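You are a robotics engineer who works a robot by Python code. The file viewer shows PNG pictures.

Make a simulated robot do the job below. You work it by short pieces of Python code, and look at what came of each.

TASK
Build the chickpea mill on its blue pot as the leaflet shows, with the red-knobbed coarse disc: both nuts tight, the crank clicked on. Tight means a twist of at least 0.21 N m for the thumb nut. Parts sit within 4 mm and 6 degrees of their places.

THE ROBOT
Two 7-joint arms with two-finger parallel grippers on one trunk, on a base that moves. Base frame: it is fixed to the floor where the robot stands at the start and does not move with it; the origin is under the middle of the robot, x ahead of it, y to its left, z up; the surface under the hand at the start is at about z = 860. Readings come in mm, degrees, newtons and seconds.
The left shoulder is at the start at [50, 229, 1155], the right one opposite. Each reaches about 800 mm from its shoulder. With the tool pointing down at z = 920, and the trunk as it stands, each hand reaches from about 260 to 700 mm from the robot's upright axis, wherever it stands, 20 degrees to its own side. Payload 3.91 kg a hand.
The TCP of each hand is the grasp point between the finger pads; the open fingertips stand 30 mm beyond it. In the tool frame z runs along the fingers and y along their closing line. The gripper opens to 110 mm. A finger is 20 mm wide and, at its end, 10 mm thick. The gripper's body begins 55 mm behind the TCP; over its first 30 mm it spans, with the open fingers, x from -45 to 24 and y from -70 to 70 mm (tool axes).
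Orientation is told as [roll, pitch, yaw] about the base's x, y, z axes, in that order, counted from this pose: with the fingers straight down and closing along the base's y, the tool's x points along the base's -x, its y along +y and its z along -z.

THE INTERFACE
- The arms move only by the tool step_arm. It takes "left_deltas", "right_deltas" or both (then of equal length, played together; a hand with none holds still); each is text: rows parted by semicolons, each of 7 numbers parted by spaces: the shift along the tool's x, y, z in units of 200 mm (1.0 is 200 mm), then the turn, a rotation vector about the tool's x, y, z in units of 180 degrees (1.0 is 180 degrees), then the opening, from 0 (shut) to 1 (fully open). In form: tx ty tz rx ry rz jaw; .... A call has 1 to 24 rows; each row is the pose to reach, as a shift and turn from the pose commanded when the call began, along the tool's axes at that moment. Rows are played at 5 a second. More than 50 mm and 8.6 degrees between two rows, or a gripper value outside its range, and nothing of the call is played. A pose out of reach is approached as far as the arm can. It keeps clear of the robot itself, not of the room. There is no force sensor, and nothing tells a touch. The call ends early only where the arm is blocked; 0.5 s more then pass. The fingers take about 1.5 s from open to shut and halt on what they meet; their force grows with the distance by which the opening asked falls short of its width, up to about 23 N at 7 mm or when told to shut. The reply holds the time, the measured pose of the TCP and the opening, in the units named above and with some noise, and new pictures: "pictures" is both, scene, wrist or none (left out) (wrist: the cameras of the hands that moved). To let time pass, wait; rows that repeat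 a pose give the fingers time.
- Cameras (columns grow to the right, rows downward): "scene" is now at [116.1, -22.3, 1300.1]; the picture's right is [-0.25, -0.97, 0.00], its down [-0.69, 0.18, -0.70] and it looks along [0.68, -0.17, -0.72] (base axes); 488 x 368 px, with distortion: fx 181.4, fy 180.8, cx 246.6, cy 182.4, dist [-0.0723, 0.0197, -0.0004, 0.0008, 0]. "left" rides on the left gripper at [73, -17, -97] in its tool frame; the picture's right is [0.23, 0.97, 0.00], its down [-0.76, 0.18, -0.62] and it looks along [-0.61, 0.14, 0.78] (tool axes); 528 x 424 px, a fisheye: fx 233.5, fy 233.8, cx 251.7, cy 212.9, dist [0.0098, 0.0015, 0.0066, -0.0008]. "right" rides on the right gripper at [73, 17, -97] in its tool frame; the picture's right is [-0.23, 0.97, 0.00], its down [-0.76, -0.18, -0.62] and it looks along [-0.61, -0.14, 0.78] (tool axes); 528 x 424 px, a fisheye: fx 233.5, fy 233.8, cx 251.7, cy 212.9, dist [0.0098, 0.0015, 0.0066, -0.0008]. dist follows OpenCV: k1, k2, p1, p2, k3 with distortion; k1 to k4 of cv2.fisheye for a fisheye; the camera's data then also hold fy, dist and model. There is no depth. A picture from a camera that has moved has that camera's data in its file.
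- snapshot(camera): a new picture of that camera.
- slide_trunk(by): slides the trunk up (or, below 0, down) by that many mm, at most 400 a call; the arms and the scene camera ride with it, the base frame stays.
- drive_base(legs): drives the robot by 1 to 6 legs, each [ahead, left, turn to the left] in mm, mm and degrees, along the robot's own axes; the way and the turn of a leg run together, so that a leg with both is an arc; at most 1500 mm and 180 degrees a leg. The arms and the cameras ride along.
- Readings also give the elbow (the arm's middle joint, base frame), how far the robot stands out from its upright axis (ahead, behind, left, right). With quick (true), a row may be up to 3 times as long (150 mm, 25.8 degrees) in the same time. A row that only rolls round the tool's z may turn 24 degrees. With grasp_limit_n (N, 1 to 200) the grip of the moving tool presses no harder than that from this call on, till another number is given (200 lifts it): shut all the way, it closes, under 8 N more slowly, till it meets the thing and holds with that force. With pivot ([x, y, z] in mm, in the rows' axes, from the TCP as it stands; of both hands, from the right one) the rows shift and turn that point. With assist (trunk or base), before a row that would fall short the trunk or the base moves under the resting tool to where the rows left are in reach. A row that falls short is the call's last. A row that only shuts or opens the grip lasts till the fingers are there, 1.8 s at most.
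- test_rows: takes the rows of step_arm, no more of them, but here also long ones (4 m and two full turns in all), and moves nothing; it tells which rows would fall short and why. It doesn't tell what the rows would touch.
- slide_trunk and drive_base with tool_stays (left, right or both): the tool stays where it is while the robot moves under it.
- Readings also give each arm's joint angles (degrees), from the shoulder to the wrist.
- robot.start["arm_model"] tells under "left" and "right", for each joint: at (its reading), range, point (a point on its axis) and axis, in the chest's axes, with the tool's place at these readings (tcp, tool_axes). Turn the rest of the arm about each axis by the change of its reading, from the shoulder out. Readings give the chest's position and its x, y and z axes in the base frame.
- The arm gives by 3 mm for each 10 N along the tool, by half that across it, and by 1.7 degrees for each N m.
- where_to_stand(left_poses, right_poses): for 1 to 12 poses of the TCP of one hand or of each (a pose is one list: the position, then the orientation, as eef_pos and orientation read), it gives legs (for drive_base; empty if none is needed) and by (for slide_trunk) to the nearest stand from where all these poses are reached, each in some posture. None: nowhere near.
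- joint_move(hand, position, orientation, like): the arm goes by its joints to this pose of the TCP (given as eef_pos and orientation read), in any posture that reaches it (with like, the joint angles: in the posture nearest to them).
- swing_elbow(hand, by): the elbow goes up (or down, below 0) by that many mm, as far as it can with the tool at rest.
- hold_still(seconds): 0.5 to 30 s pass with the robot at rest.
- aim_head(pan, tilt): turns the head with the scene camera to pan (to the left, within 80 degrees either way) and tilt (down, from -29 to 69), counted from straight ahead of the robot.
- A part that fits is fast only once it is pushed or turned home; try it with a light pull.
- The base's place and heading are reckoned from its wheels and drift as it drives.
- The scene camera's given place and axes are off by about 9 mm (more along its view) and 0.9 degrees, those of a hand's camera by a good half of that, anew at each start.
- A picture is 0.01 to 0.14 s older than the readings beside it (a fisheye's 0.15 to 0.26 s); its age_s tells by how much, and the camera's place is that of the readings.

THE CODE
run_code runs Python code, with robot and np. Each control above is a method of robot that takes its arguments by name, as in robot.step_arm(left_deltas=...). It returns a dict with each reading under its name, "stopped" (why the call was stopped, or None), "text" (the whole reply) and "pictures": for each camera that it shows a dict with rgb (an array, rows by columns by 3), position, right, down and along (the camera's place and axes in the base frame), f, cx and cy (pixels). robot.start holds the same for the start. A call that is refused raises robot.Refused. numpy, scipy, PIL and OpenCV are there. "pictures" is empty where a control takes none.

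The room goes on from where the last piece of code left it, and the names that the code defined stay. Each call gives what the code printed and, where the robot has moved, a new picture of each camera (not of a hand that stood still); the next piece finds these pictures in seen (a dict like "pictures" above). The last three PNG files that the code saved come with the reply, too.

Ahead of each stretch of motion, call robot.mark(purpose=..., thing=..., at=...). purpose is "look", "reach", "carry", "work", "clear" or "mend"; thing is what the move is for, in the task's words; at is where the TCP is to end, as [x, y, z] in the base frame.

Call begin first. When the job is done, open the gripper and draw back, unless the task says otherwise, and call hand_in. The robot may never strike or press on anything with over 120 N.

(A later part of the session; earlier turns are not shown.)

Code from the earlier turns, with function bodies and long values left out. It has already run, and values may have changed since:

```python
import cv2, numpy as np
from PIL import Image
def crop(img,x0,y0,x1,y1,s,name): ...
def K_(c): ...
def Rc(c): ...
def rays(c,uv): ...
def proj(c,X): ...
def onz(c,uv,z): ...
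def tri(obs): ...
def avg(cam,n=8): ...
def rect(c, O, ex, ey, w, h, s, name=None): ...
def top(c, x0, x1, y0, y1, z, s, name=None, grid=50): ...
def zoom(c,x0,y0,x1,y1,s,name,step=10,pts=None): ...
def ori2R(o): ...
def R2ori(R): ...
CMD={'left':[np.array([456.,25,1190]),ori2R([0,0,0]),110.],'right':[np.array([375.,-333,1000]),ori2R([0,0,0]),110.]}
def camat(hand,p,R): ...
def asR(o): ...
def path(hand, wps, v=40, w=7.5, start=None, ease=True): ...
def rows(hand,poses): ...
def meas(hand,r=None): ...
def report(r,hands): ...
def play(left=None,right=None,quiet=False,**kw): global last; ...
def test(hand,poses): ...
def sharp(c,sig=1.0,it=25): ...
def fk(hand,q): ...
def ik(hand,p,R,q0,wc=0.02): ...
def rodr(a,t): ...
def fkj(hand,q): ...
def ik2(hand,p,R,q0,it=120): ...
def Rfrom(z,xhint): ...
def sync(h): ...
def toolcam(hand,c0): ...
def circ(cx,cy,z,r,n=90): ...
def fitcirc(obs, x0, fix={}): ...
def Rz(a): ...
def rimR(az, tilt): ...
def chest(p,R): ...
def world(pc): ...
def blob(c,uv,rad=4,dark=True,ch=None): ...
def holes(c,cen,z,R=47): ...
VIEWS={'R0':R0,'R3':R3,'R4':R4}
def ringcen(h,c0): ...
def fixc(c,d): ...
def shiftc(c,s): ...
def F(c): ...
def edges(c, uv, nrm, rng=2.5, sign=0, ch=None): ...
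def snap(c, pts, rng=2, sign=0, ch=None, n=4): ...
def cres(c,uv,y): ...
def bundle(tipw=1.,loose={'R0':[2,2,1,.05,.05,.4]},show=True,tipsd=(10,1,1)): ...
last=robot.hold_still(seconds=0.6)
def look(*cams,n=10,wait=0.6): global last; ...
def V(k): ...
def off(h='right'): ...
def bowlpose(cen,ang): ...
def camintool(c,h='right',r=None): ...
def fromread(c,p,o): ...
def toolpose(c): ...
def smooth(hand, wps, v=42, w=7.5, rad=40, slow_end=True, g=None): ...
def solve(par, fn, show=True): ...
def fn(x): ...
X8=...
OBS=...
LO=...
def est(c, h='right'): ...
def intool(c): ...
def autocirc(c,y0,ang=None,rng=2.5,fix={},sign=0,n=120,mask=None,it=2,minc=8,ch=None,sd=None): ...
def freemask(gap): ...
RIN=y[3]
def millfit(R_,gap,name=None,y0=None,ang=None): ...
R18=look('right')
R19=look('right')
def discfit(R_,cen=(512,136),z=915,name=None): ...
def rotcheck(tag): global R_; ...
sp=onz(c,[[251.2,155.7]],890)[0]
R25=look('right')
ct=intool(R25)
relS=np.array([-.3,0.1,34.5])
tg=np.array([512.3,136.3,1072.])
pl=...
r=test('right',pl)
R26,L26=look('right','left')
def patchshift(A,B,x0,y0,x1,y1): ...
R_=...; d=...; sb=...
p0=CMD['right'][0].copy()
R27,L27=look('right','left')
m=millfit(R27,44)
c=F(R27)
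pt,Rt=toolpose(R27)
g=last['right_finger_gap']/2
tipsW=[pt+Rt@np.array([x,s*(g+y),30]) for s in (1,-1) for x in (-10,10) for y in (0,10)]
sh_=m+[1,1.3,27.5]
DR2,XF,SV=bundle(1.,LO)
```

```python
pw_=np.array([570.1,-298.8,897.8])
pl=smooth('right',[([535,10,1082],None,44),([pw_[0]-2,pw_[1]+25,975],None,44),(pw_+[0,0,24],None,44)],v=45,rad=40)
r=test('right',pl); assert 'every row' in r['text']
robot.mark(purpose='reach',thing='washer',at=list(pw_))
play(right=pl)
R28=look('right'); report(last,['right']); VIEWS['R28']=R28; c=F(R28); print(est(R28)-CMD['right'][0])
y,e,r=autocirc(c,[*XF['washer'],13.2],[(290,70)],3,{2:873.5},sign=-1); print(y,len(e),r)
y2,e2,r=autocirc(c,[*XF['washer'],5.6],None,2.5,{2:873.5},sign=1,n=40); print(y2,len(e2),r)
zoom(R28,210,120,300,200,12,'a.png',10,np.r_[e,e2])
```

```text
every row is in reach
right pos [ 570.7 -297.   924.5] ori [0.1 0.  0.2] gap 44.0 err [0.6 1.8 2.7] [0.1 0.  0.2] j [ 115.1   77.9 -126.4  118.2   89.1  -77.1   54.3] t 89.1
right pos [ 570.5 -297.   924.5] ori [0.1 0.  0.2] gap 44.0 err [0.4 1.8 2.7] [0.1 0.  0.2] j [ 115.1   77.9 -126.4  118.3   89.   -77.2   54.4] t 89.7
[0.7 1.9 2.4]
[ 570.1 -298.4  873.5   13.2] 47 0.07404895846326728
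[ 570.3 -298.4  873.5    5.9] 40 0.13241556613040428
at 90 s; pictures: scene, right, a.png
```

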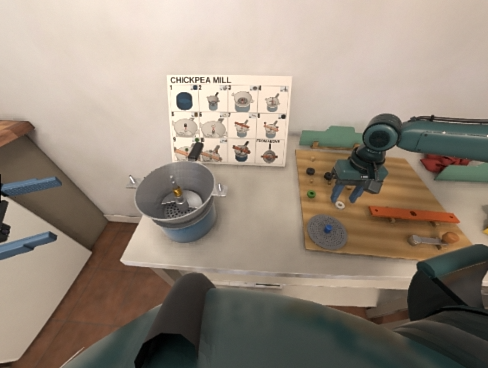

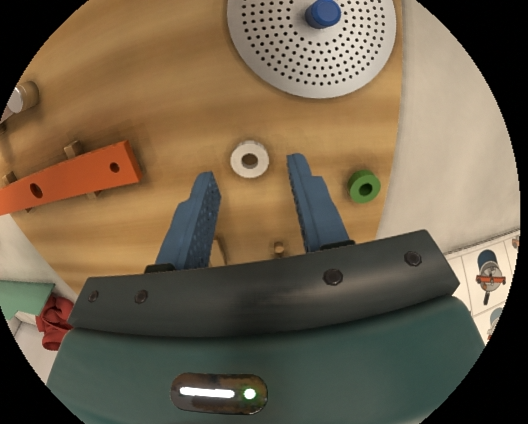

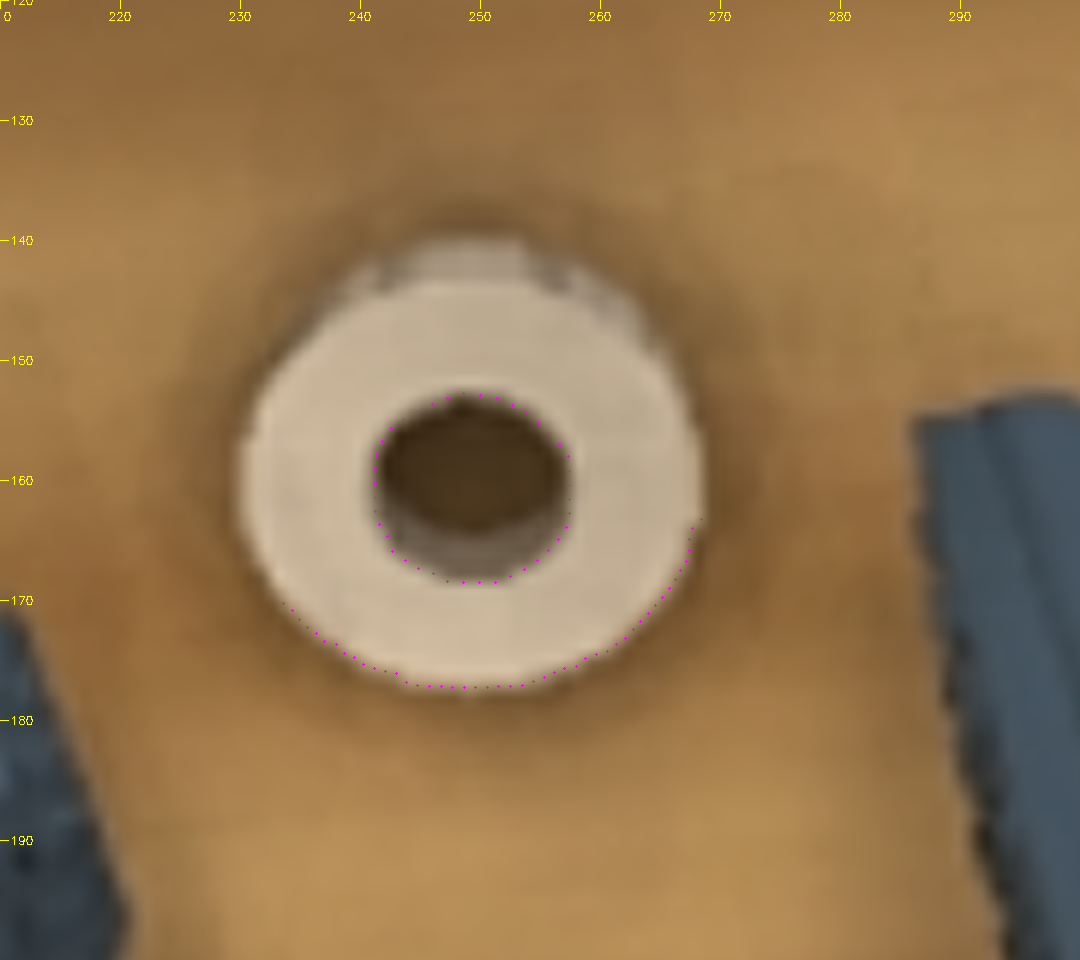

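```python
pt=est(R28); p0=CMD['right'][0].copy(); d=np.array([570.2,-298.4,898.5])-pt; d[:2]*=.8; print(d)
play(right=path('right',[(p0+d*[1,1,.7],None,40,10),(p0+d,None,38,4)]),quiet=True)
R29=look('right'); report(last,['right']); ct=intool(R29); pt,Rt=toolpose(R29); w0=Rt.T@(np.array([570.2,-298.4,873.5])-pt); print(est(R29),w0)
y,e,r=autocirc(ct,[*w0,13.2],[(100,260)],3,{3:13.2},sign=-1); print(y,len(e),r)
y2,e2,r=autocirc(ct,[*w0,5.9],None,2.5,{2:w0[2]},sign=1,n=40); print(y2,len(e2),r)
zoom(R29,200,130,310,220,10,'a.png',10,np.r_[e,e2])
```

```text
[ -0.5  -1.2 -25.7]
right pos [ 571.7 -299.2  898.6] ori [ 0.  -0.1  0.2] gap 38.3 err [2.1 0.8 2.5] [ 0.  -0.1  0.2] j [ 108.1   77.6 -124.   117.3   85.9  -73.7   54.7] t 91.7
[ 570.8 -298.9  898.6] [ 0.1  0.4 25. ]
[-0.8 -0.1 25.8 13.2] 53 0.10470844479498914
[-0.3 -0.  25.   6. ] 40 0.07862986581699913
at 92 s; pictures: scene, right, a.png
```

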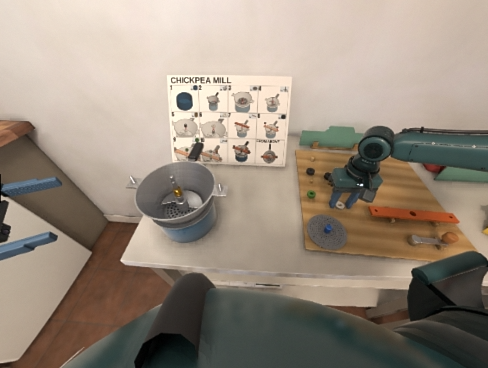

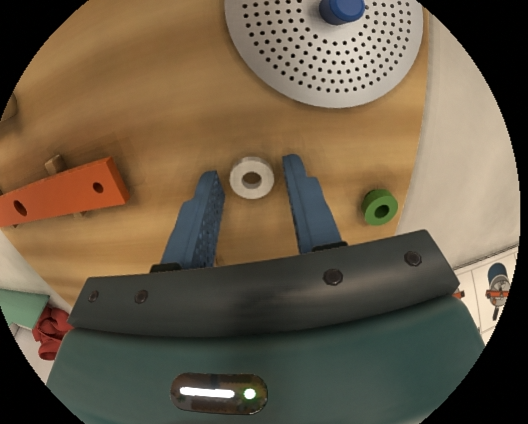

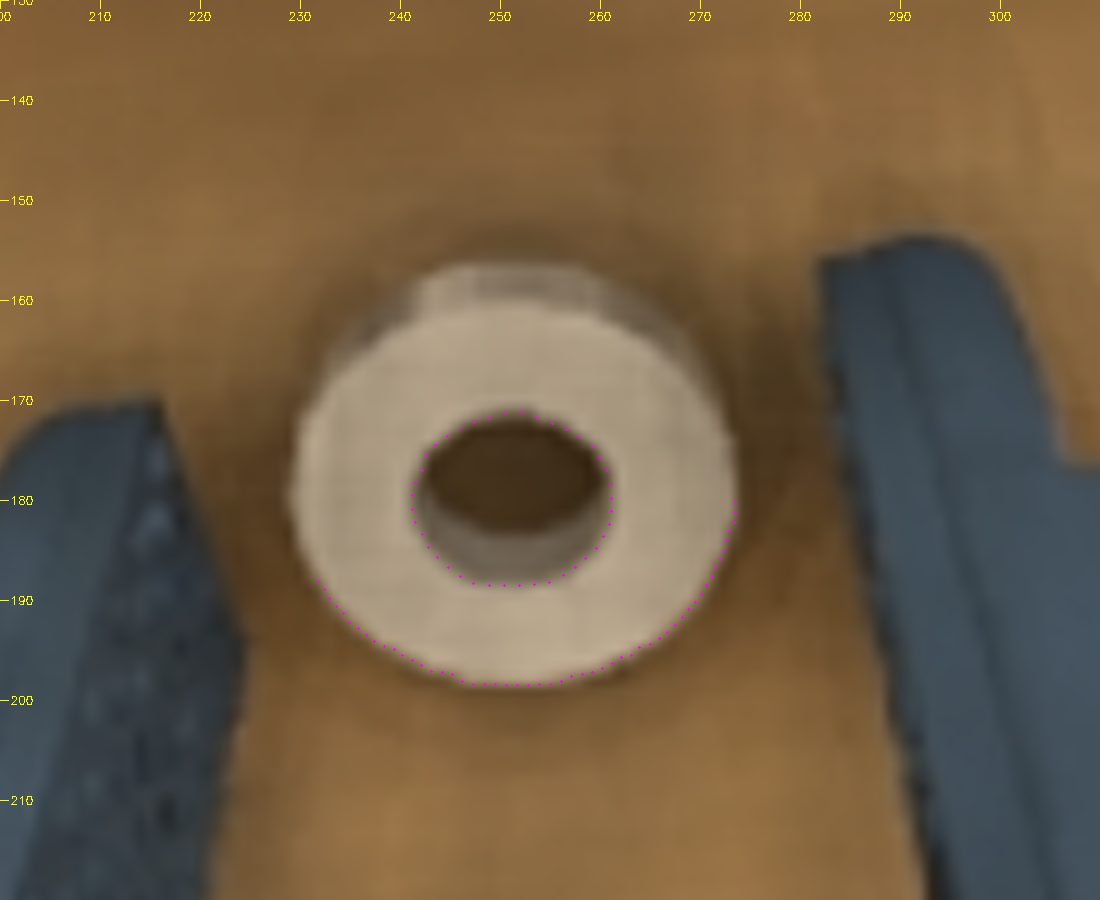

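```python
p0=CMD['right'][0].copy()
play(right=path('right',[(p0+[0,0,-1.5],None,33),(None,None,0)]))
g=last['right_finger_gap']; assert 23<g<28
p0=CMD['right'][0].copy(); tg=np.array([512.3,136.2,1066.])
robot.mark(purpose='carry',thing='washer',at=[tg[0],tg[1],1022])
pl=smooth('right',[(p0+[0,0,70],None,None),([545,-70,1082],None,None),([tg[0],tg[1],1082],None,None),(tg,None,None)],v=45,rad=30)
play(right=pl)
R30,L30=look('right','left'); report(last,['right']); c=F(R30); ct=intool(R30)
y,e,r=autocirc(ct,[-.3,0,23.7,13.2],[(130,230)],3,{3:13.2,2:23.7},sign=-1); print(y,len(e),r)
y2,e2,r=autocirc(ct,[-.3,0,23.7,5.95],None,2.5,{2:23.7},sign=1,n=40); print(y2,len(e2),r)
m=millfit(R30,g); pt,Rt=toolpose(R30); wb=pt+Rt@np.r_[y2[:2],29.8]; sh_=m+[1.0,1.3,27.5]; print('washer bottom',wb,'shaft',sh_,sh_-wb)
zoom(R30,200,110,310,220,9,'a.png',10,np.r_[e,e2,proj(c,np.r_[circ(*sh_,3.5,16),circ(*(sh_-[0,0,13]),5,16),circ(*(sh_-[0,0,36]),8.7,24)])])
```

```text
right pos [ 571.8 -299.   898.7] ori [ 0.  -0.2  0.2] gap 24.8 err [2.2 1.  4.1] [ 0.  -0.2  0.2] j [ 108.    77.5 -124.   117.3   85.8  -73.7   54.7] t 92.4
right pos [ 514.   135.7 1067.2] ori [ 0.  -0.1  0.1] gap 24.7 err [ 1.7 -0.5  1.2] [ 0.  -0.1  0.1] j [ 114.2    0.3 -101.9   79.5  116.1  -83.8   90.7] t 95.8
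right pos [ 514.   135.5 1067.4] ori [ 0.  -0.1  0.2] gap 24.7 err [ 1.7 -0.7  1.4] [ 0.  -0.1  0.2] j [ 114.2    0.3 -101.9   79.5  116.1  -83.8   90.7] t 96.4
[ 0.6  0.2 23.7 13.2] 33 0.12501016370312457
[ 0.4  0.2 23.7  5.9] 40 0.10265848400768932
rim [510.7, 135.32, 1000.01, 87.07] 141 0.09
washer bottom [ 511.6  136.2 1037.7] shaft [ 511.7  136.6 1027.5] [  0.1   0.4 -10.2]
at 96 s; pictures: scene, right, a.png
```

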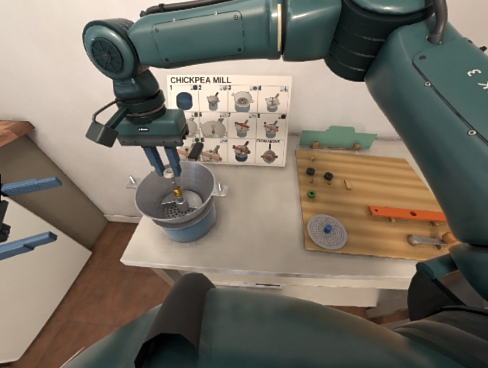

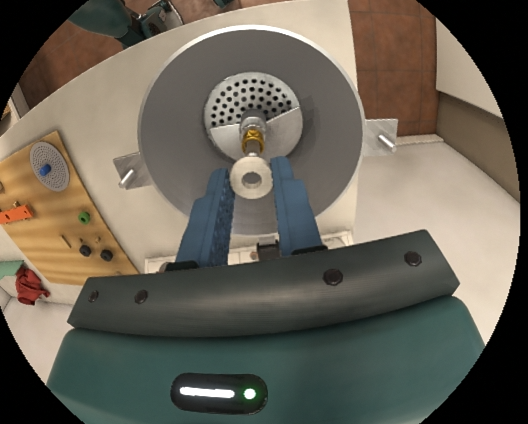

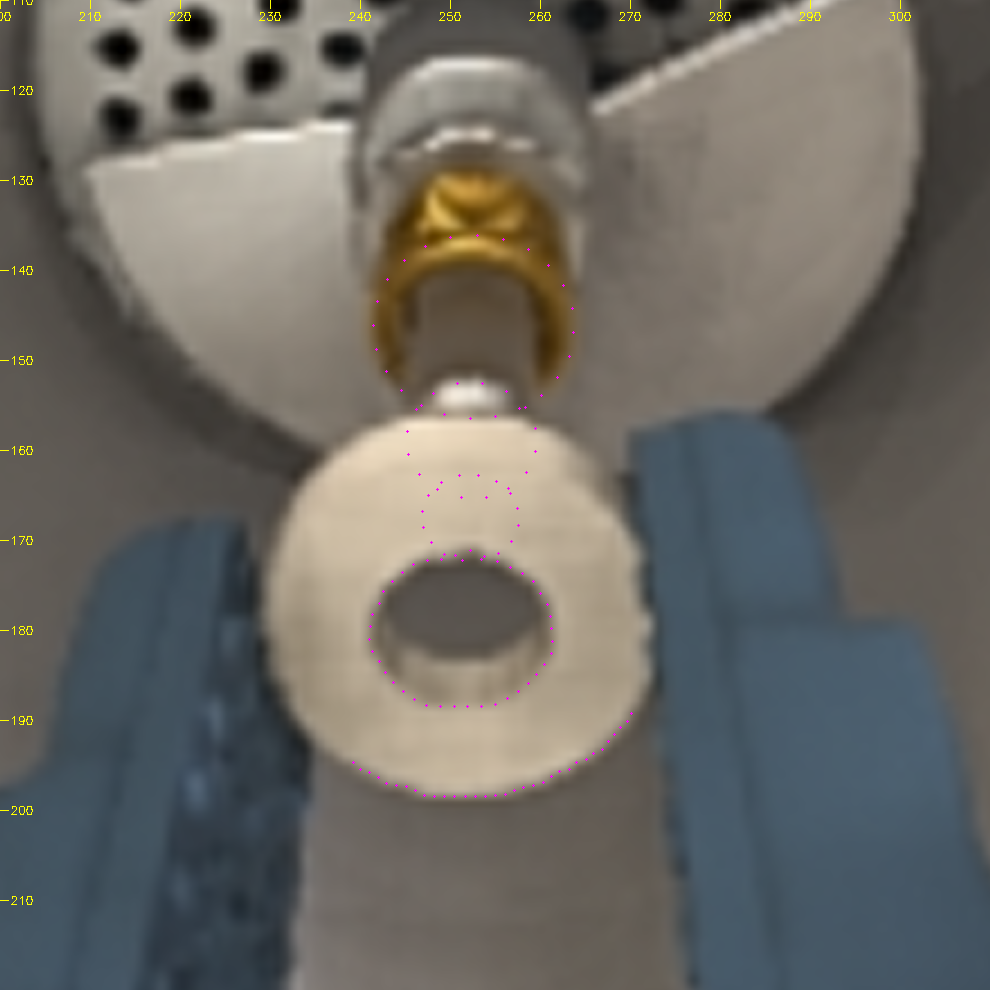

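```python
relW=np.array([-.4,.2,31.2])
p0=CMD['right'][0].copy()
play(right=path('right',[(p0+[-.6,.4,-4],None,None,4),(p0+[-.6,.4,-18],None,None,5)]),quiet=True)
R_=look('right'); report(last,['right']); c=F(R_); m=millfit(R_,g); pt,Rt=toolpose(R_); wb=pt+Rt@relW; sh_=m+[1.0,1.3,27.5]; print(sh_-wb,patchshift(R30,R_,232,186,270,203))
zoom(R_,215,140,290,215,12,'a.png',10,proj(c,np.r_[circ(*sh_,3.5,16)]))
```

```text
right pos [ 513.   135.5 1047. ] ori [ 0.  -0.1  0.2] gap 24.7 err [ 1.3 -1.1 -1. ] [ 0.  -0.1  0.2] j [ 113.1    0.1 -103.9   80.7  115.3  -81.1   91.2] t 98.5
rim [511.12, 135.63, 1000.63, 87.07] 128 0.09
[-0.8  0.5 11.4] (np.float64(0.0), np.float64(0.25), 0.97)
at 98 s; pictures: scene, right, a.png
```

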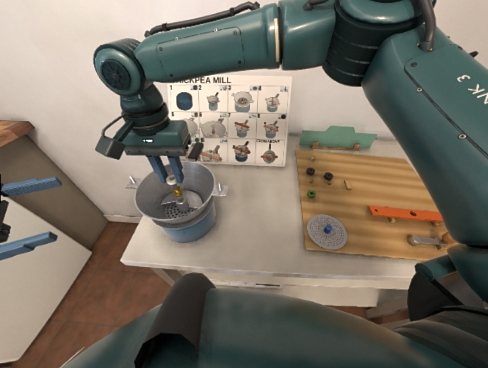

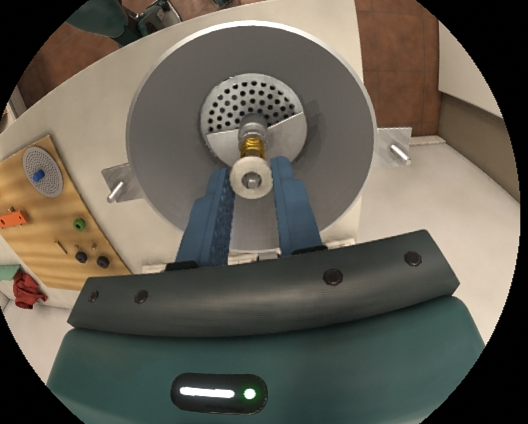

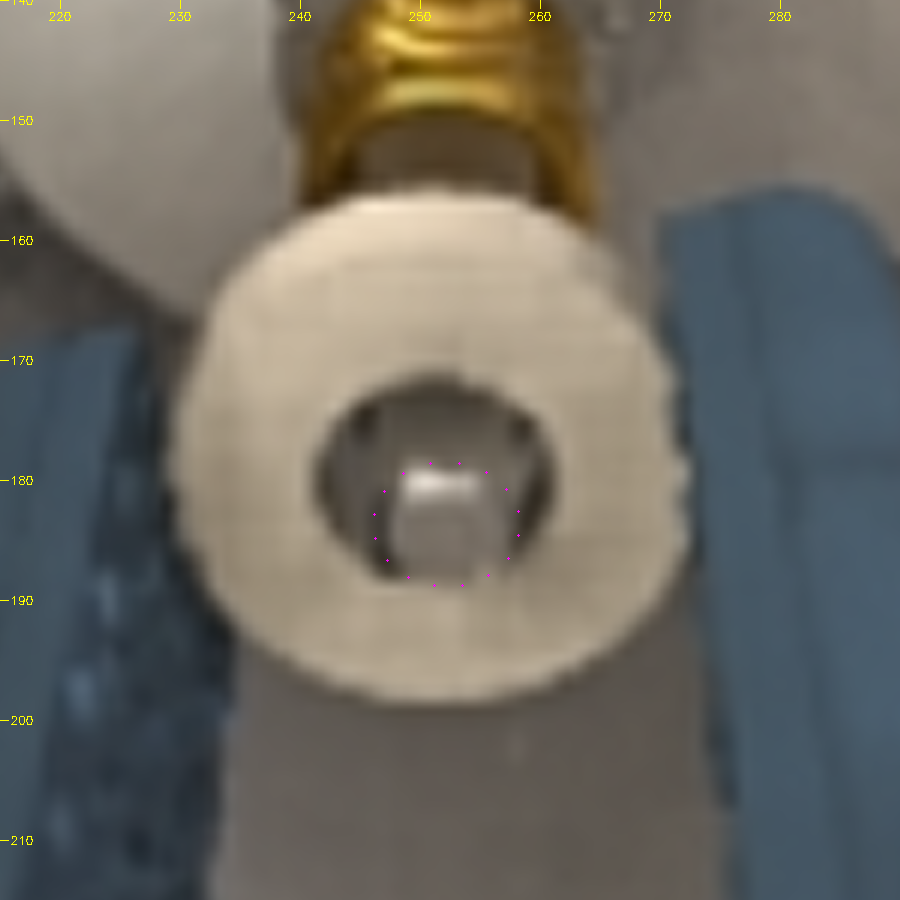

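```python
p0=CMD['right'][0].copy()
play(right=path('right',[(p0+[-.6,.4,-.5],None,None,4),(p0+[-.6,.4,-8],None,None,3),(p0+[-.6,.4,-24],None,None,5)]),quiet=True)
R_,L_=look('right','left'); report(last,['right']); c=F(R_); m=millfit(R_,g); pt,Rt=toolpose(R_); wb=pt+Rt@relW; sh_=m+[1.0,1.3,27.5]; print(sh_-wb,patchshift(R30,R_,232,186,245,203))
zoom(R_,215,140,290,225,10,'a.png',10,proj(c,np.r_[circ(*sh_,3.5,16)]))
zoom(L_,215,80,285,150,10,'b.png',10)
```

```text
right pos [ 510.9  137.1 1023.7] ori [ 0.  -0.1  0.2] gap 24.7 err [-0.2  0.1 -0.3] [ 0.  -0.1  0.2] j [ 111.     0.  -105.2   81.9  113.3  -78.9   92.4] t 101.1
rim [512.1, 135.34, 1000.2, 87.07] 120 0.08
[ 0.9  0.2 34.6] (np.float64(-1.75), np.float64(-1.5), 0.92)
at 101 s; pictures: scene, right, a.png, b.png
```

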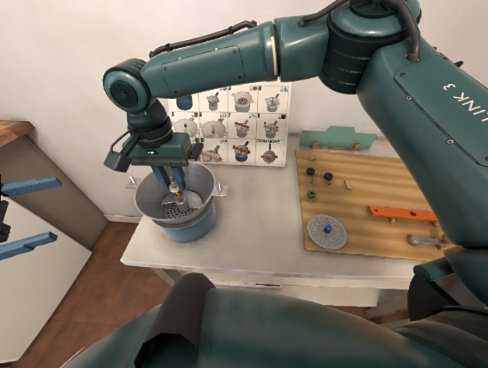

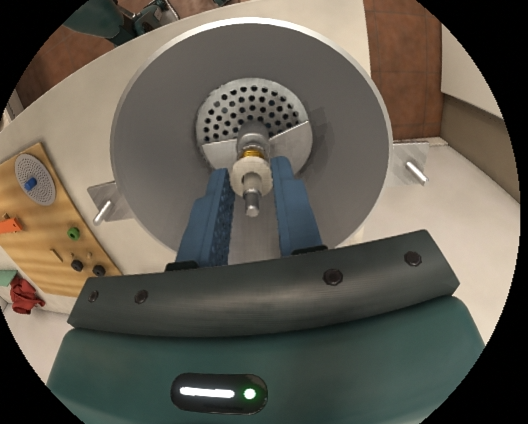

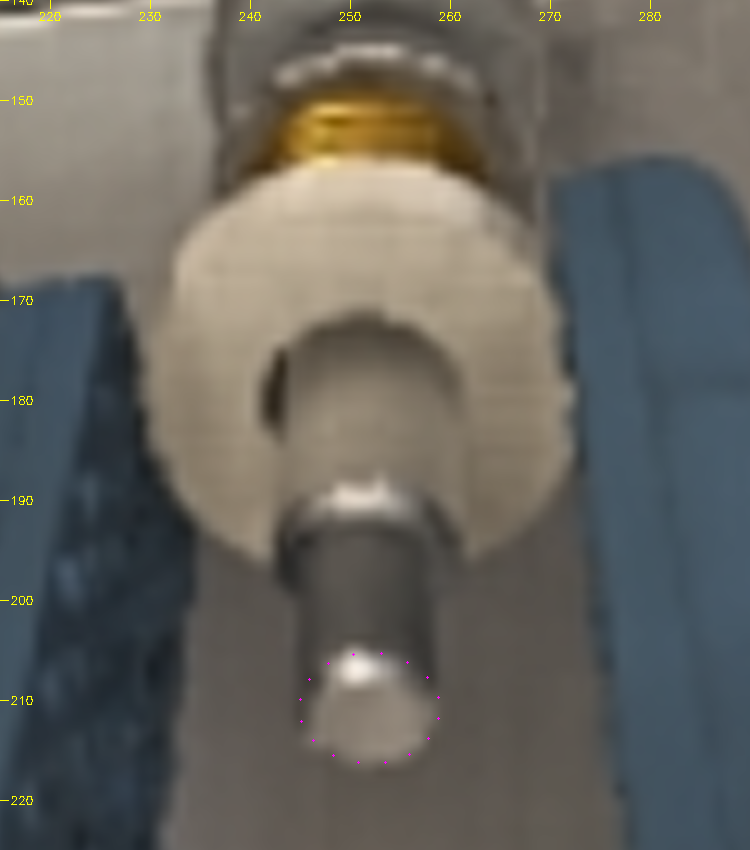

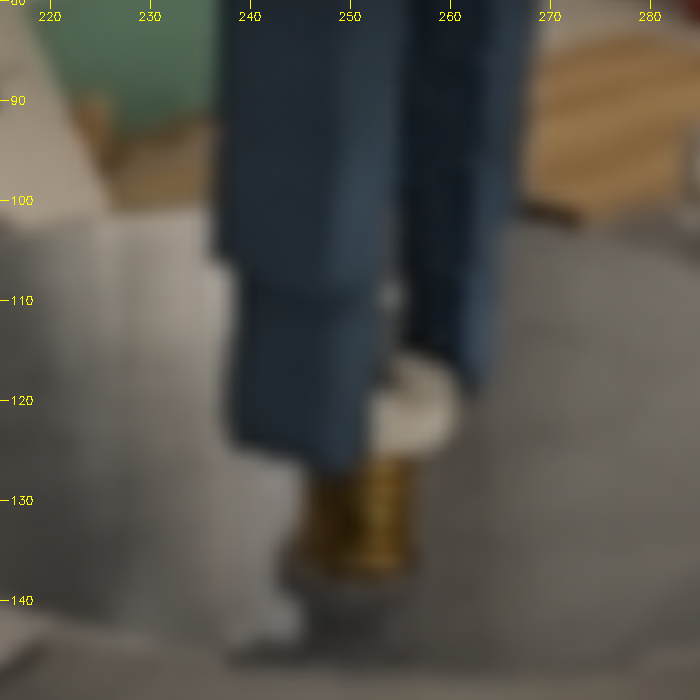

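```python
p0=CMD['right'][0].copy()
play(right=path('right',[(p0+[0,0,-1],None,None),(None,None,38)]),quiet=True)
robot.mark(purpose='clear',thing='washer',at=list(p0+[0,0,52]))
play(right=path('right',[(p0+[0,0,52],None,52,26)]))
R31,L31=look('right','left'); report(last,['right']); m=millfit(R31,52); c=F(R31); VIEWS['R31']=R31
a=zoom(R31,105,135,165,195,10,None); b=zoom(R31,345,105,405,165,10,None)
Image.fromarray(np.hstack([a,b])).save('a.png')
zoom(L31,175,80,310,170,8,'b.png',10)
zoom(R31,200,90,310,200,7,'c.png',10)
```

```text
right pos [ 512.   137.4 1074.7] ori [ 0.1 -0.2  0.1] gap 51.6 err [ 0.9  0.4 -1.3] [ 0.1 -0.2  0.1] j [ 115.2    0.  -101.9   78.8  117.1  -84.2   90.3] t 102.8
right pos [ 511.9  137.5 1074.6] ori [ 0.1 -0.2  0.1] gap 51.6 err [ 0.8  0.5 -1.4] [ 0.1 -0.2  0.1] j [ 115.2    0.  -101.9   78.8  117.   -84.2   90.3] t 103.4
rim [511.75, 136.21, 1000.37, 87.07] 140 0.1
at 103 s; pictures: scene, right, a.png, b.png, c.png
```

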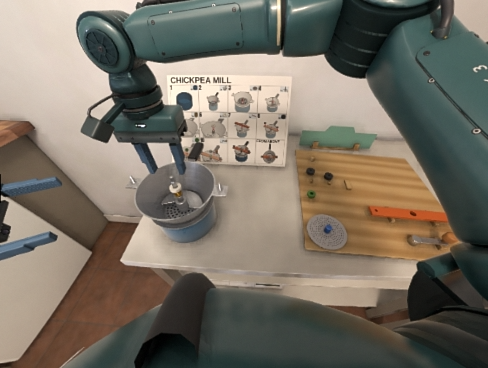

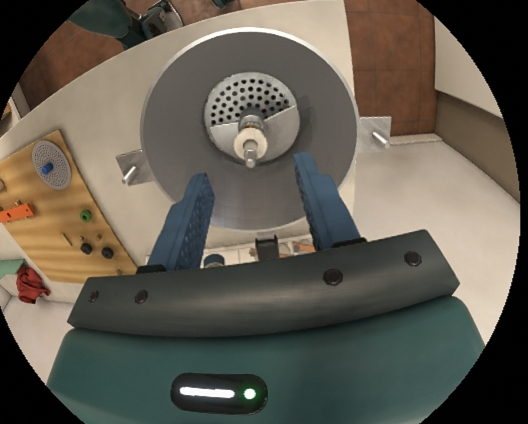

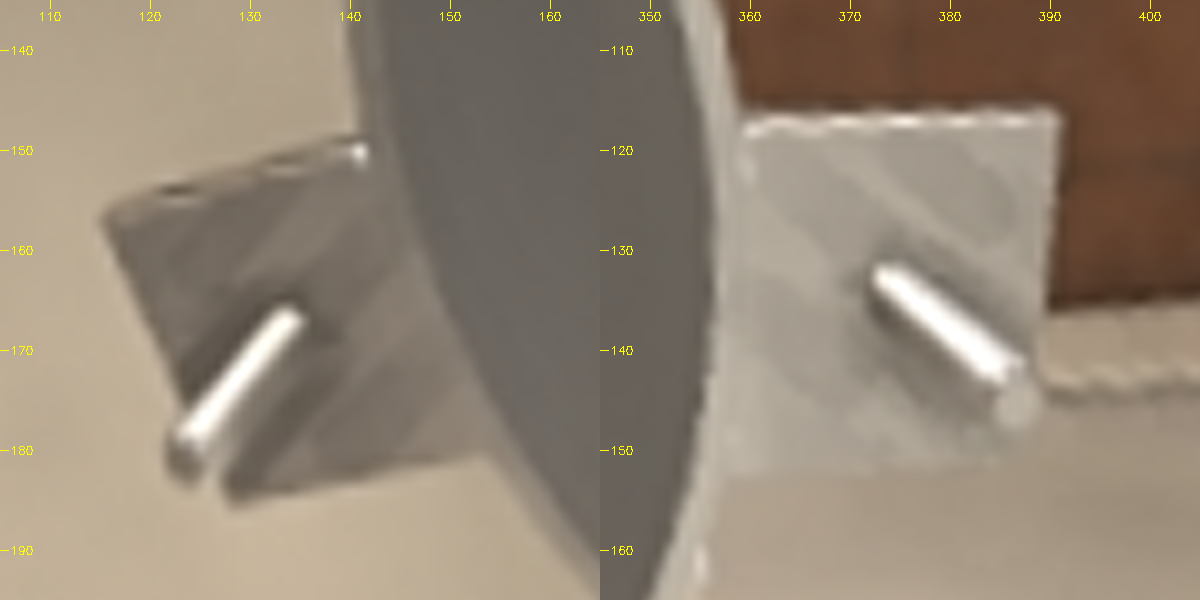

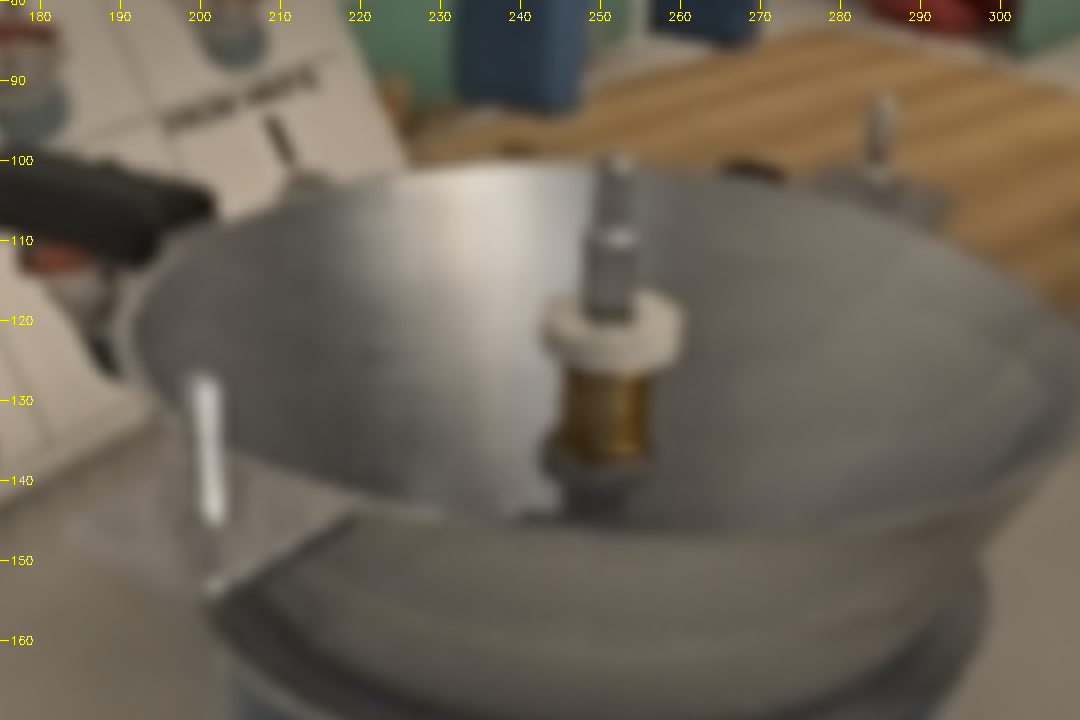

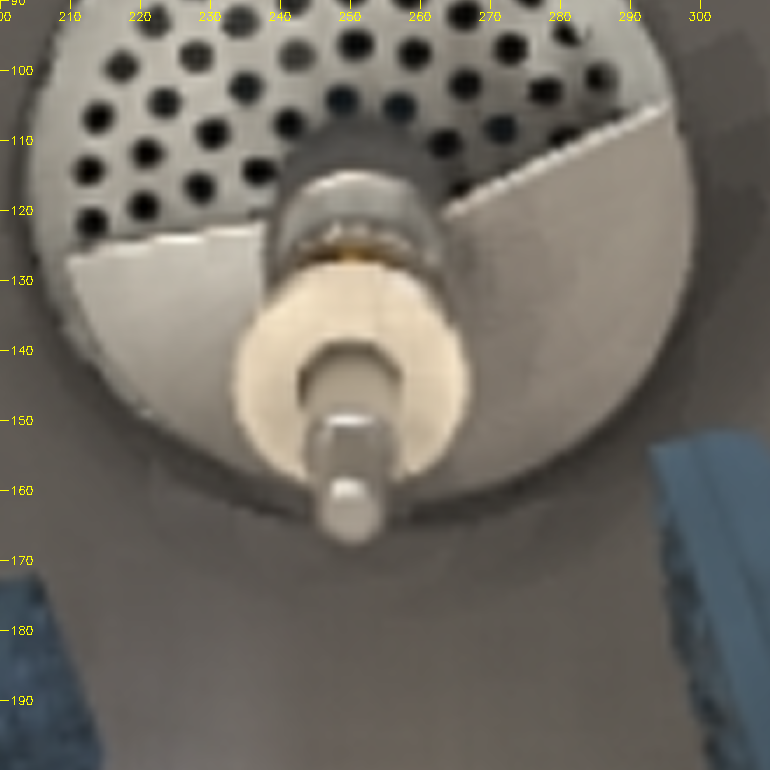

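```python
with np.printoptions(precision=2):
    for dz in (19,21,23):
        s=onz(c,[[123.7,181],[386.5,145.3]],m[2]+dz)-m; print(dz,s.ravel(),np.linalg.norm(s[0]-s[1]),np.degrees(np.arctan2(-(s[1]-s[0])[0],(s[1]-s[0])[1])))
    s=onz(c,[[115.3,157],[128,185.5],[391,117.3],[388.5,151]],m[2])-m; print(s,(s[0]+s[1])/2,(s[2]+s[3])/2)
    print('shaft',onz(c,[[250.2,163.2]],m[2]+27.5)-m)
    print(XF['barL']-XF['barM'],XF['barR']-XF['barM'])
YB=85.3; Rb_=ori2R([0,0,YB]); ub=np.array([np.sin(np.radians(4.7)),np.cos(np.radians(4.7)),0])
pb=XF['barM']-ub*20; pb[2]=905
pl=smooth('right',[([525,0,1085],ori2R([0,0,18]),56),(pb+[0,40,95],Rb_,60),(pb+[0,0,45],Rb_,60)],v=46,w=8,rad=40)
r=test('right',pl); assert 'every row' in r['text']
robot.mark(purpose='reach',thing='orange bar',at=list(pb))
play(right=pl)
R32=look('right'); report(last,['right']); VIEWS['R32']=R32; c=F(R32); print(est(R32)-CMD['right'][0])
zoom(R32,130,0,400,280,4.2,'a.png',20,proj(c,[XF['barL'],XF['barM'],XF['barR']]))
```

```text
19 [  -6.17 -105.28   19.      8.25  104.95   19.  ] 210.72292223685994 -3.922547416916692
21 [  -6.98 -103.63   21.      7.24  103.82   21.  ] 207.9386131429915 -3.922547416916681
23 [  -7.79 -101.98   23.      6.24  102.69   23.  ] 205.15430404912306 -3.92254741691667
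[[ -23.29 -116.48    0.  ]
 [   7.28 -118.97    0.  ]
 [  -7.07  118.97    0.  ]
 [  23.5   118.09    0.  ]] [  -8.01 -117.73    0.  ] [  8.21 118.53   0.  ]
shaft [[ 1.04  1.39 27.5 ]]
[  8.57 104.07   0.43] [  -8.7  -102.57    1.13]
every row is in reach
right pos [ 531.6 -513.8  946.9] ori [ 0.2  0.2 85.3] gap 59.8 err [-1.   0.4 -3.1] [-0.2  0.2 -0. ] j [ 113.3  109.4 -109.8  106.4   83.3  -94.7  -71.6] t 107.1
right pos [ 531.6 -513.6  946.9] ori [ 0.2  0.2 85.3] gap 59.8 err [-1.   0.6 -3.1] [-0.2  0.2 -0. ] j [ 113.3  109.4 -109.7  106.5   83.3  -94.7  -71.5] t 107.7
[-0.8  0.7 -3.3]
at 108 s; pictures: scene, right, a.png
```

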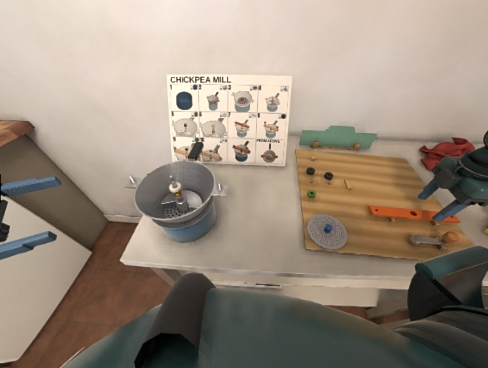

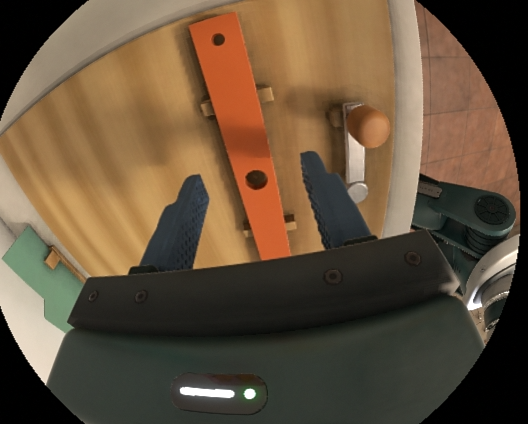

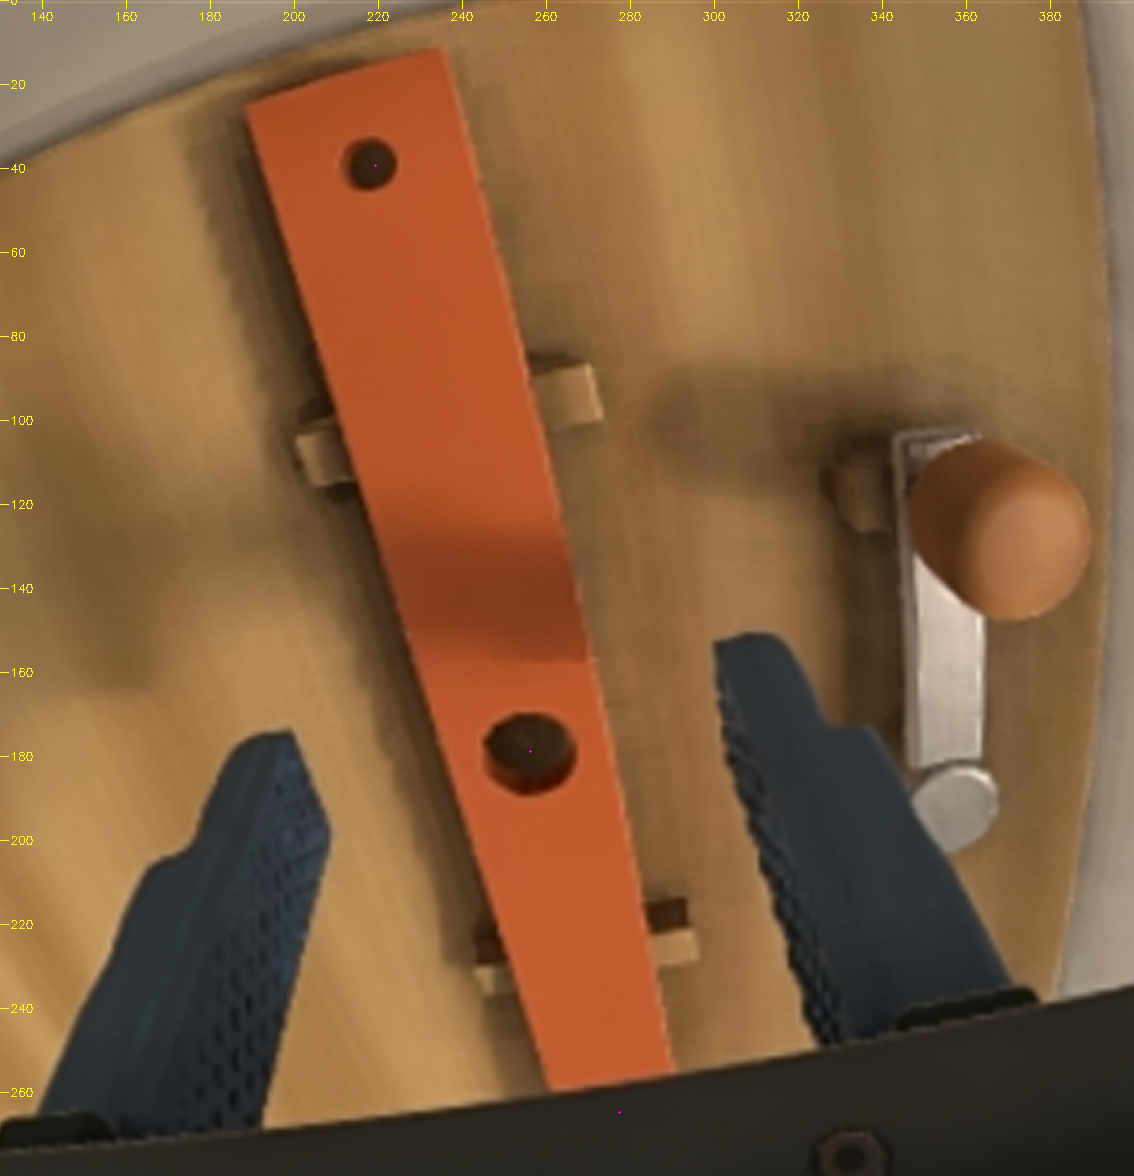

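```python
CH=[1,0,0]
hM,e1,r=autocirc(c,[*XF['barM'],8],None,2.5,{2:887.4},sign=1,n=40,ch=CH); print(hM,r)
hR,e2,r=autocirc(c,[*XF['barR'],4.2],None,2.5,{2:887.4},sign=1,n=30,ch=CH); print(hR,r)
print(np.linalg.norm(hM[:2]-hR[:2]),np.degrees(np.arctan2(*(hM[:2]-hR[:2]))))
print('corners',onz(c,[[188.2,25.3],[235.7,11.3]],887.4))
ub=np.r_[hM[:2]-hR[:2],0]; ub/=np.linalg.norm(ub)
pb=hM[:3]-ub*20; pb[2]=905.5; e=est(R32)-CMD['right'][0]
play(right=path('right',[(pb-e*.6+[0,0,12],None,50,15),(pb-e*.6,None,46,6),(None,None,0)]))
R33=look('right'); report(last,['right']); print(est(R33)-pb); ct=intool(R33); pt,Rt=toolpose(R33)
a=Rt.T@(hM[:3]-pt); b=Rt.T@(hR[:3]-pt); print(a,b)
tM,e1,r=autocirc(ct,[*a,hM[3]],None,3.5,{3:hM[3]},sign=1,n=40,ch=CH); print(tM,r)
tR,e2,r=autocirc(ct,[*b,hR[3]],None,3.5,{2:a[2]},sign=1,n=30,ch=CH); print(tR,r)
zoom(R33,130,0,400,280,4.2,'a.png',20,np.r_[e1,e2])
```

```text
[ 534.6 -493.7  887.4    8.6] 0.11286980003501584
[ 526.5 -597.5  887.4    4. ] 0.08222640027294506
104.08478470607245 4.43222373531219
corners [[ 540.3 -613.2  887.4]
 [ 510.6 -610.9  887.4]]
right pos [ 533.2 -513.   905.9] ori [-0.2  0.3 85.2] gap 29.3 err [-0.3  1.1 -1.6] [-0.3 -0.2 -0.1] j [ 110.3  108.8 -115.2  105.4   82.   -86.   -71.5] t 109.8
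right pos [ 533.2 -513.   905.9] ori [-0.2  0.3 85.2] gap 29.2 err [-0.3  1.1 -1.6] [-0.3 -0.2 -0.1] j [ 110.3  108.8 -115.2  105.4   82.   -86.   -71.5] t 110.4
[1.1 1.  0.5]
[-18.7   1.7  18.6] [85.3  1.2 18.9]
[-19.9   0.4  18.4   8.6] 0.1129746518108515
[84.4 -0.1 18.6  4.1] 0.09758906825182564
at 110 s; pictures: scene, right, a.png
```

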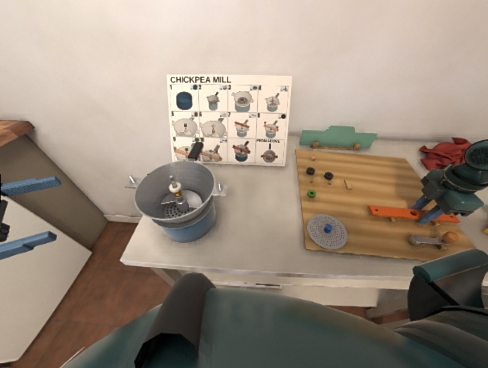

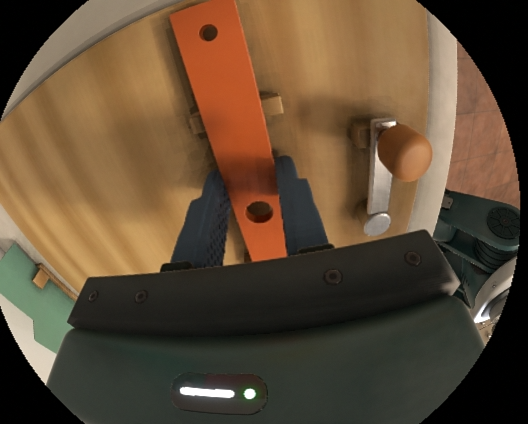

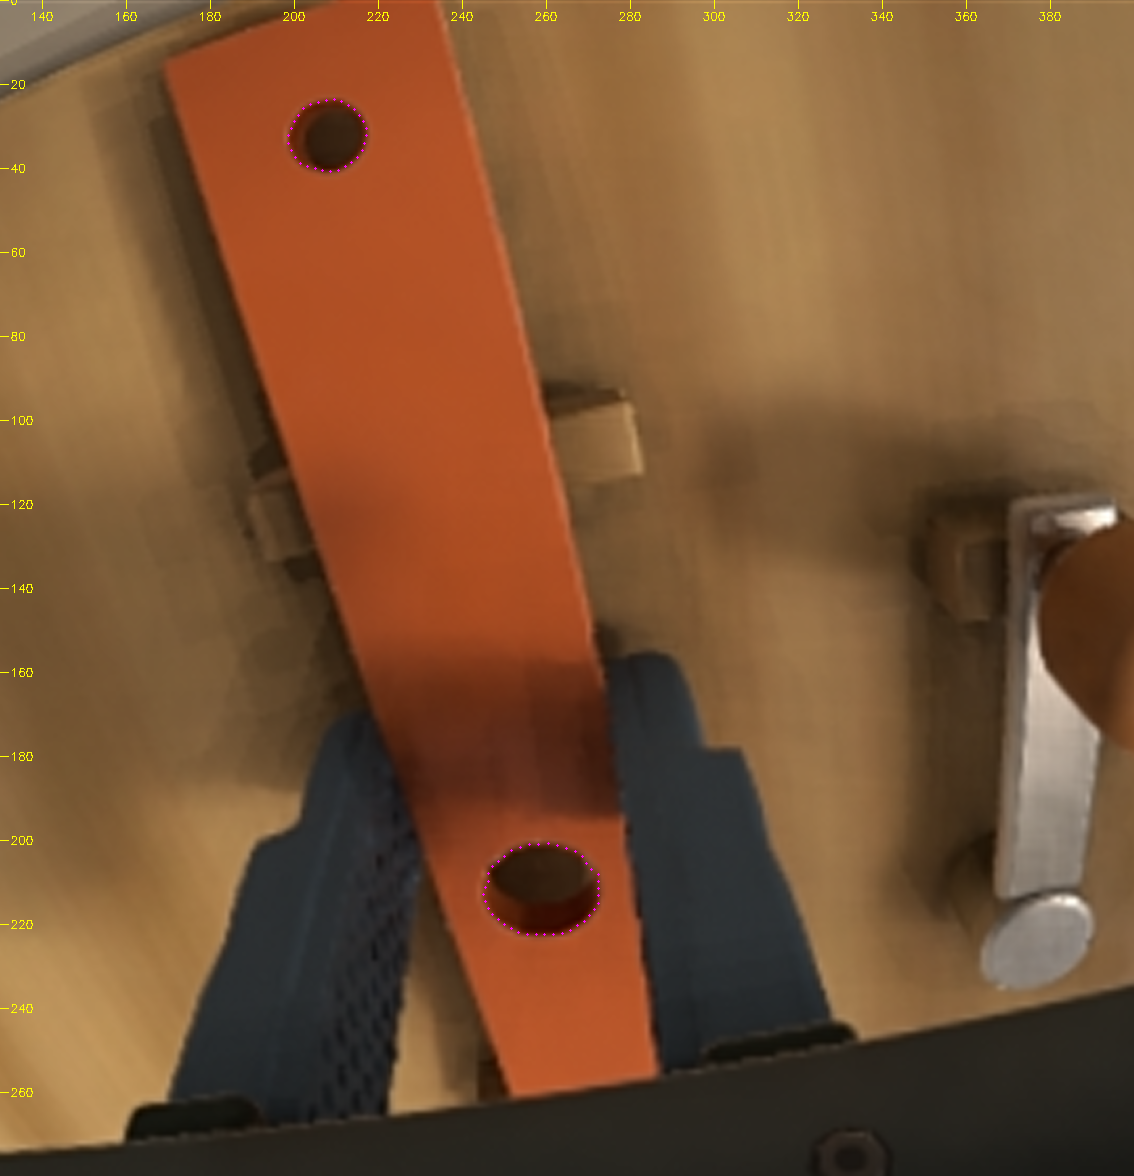

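```python
relM=np.array([-19.9,.4,18.5]); relR=np.array([84.4,-.1,18.6]); Rb2=ori2R([0,0,85.8]); MILL=np.array([511.5,135.5,1000.3])
tg=MILL+[0,0,42]-Rb2@relM; print(tg)
p0=CMD['right'][0].copy()
pl=smooth('right',[(p0+[0,0,70],None,None),([520,-230,1085],Rb2,None),([tg[0],tg[1],1085],Rb2,None),(tg,Rb2,None)],v=44,rad=30)
r=test('right',pl); assert 'every row' in r['text']
robot.mark(purpose='carry',thing='orange bar',at=list(tg-[0,0,34]))
play(right=pl)
R34,L34,S34=look('right','left','scene'); report(last,['right']); c=F(R34); ct=intool(R34)
def barmask(uv):
    P_=onz(ct,uv,18.5); return freemask(29.3)(uv)&(np.abs(P_[:,1])>18)
def barstate(R_,name=None):
    c=F(R_); pt,Rt=toolpose(R_)
    y,e,r=autocirc(c,[*MILL,RIN],None,4,{3:RIN},sign=1,mask=barmask,it=3,minc=5,n=180); m=y[:3]; print('rim',np.round(m,2).tolist(),len(e),round(r,2))
    tM,e1,r=autocirc(ct|{'rgb':R_['rgb']},[*relM,8.6],None,3,{2:relM[2]},n=40,ch=[1,-1,0],sign=1); tR,e2,r2=autocirc(ct|{'rgb':R_['rgb']},[*relR,4.05],None,3,{2:relR[2]},n=30,ch=[1,-1,0],sign=1)
    M_=pt+Rt@tM[:3]; Rr=pt+Rt@tR[:3]; L_=2*M_-Rr
    sR=m+[-7.1,-103.75,21]; sL=m+[7.1,103.75,21]
    with np.printoptions(precision=2): print('in tool',tM,tR,'\nstud-hole R',sR-Rr,'L',sL-L_,'shaft-M',m+[1,1.3,27.5]-M_)
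    if name: zoom(R_,110,0,410,280,4.2,name,20,np.r_[e,e1,e2,proj(c,np.r_[circ(*sR,3,12),circ(*(m+[1,1.3,27.5]),3.5,12)])])
    return m,sR-Rr,sL-L_,M_,Rr,L_
m,dR_,dL_,M_,Rr,L_=barstate(R34,'a.png')
zoom(L34,160,60,320,170,7,'b.png',10,proj(fixc(L34,X8['dL']),np.r_[circ(*L_,4,12),circ(*Rr,4,12),circ(*M_,8.6,16),circ(*(m+[7.1,103.75,21]),3,12)]))
```

```text
[ 510.4  115.6 1060.8]
every row is in reach
right pos [ 509.2  113.3 1060. ] ori [ 0.  -0.1 85.8] gap 29.2 err [-1.2 -2.3 -0.8] [ 0.1 -0.  -0. ] j [111.5   5.  -99.   86.1 112.  -84.9   8.2] t 115.1
right pos [ 509.1  113.4 1060. ] ori [ 0.   0.  85.8] gap 29.2 err [-1.3 -2.2 -0.8] [0. 0. 0.] j [111.5   5.  -99.   86.1 112.  -84.9   8.2] t 115.7
rim [511.99, 134.8, 1000.01] 101 0.07
in tool [-19.84   0.28  18.5    8.61] [84.31 -0.05 18.6   3.94] 
stud-hole R [  1.89   1.24 -20.02] L [  1.02   0.99 -20.4 ] shaft-M [  2.45   2.42 -13.71]
at 116 s; pictures: scene, right, a.png, b.png
```

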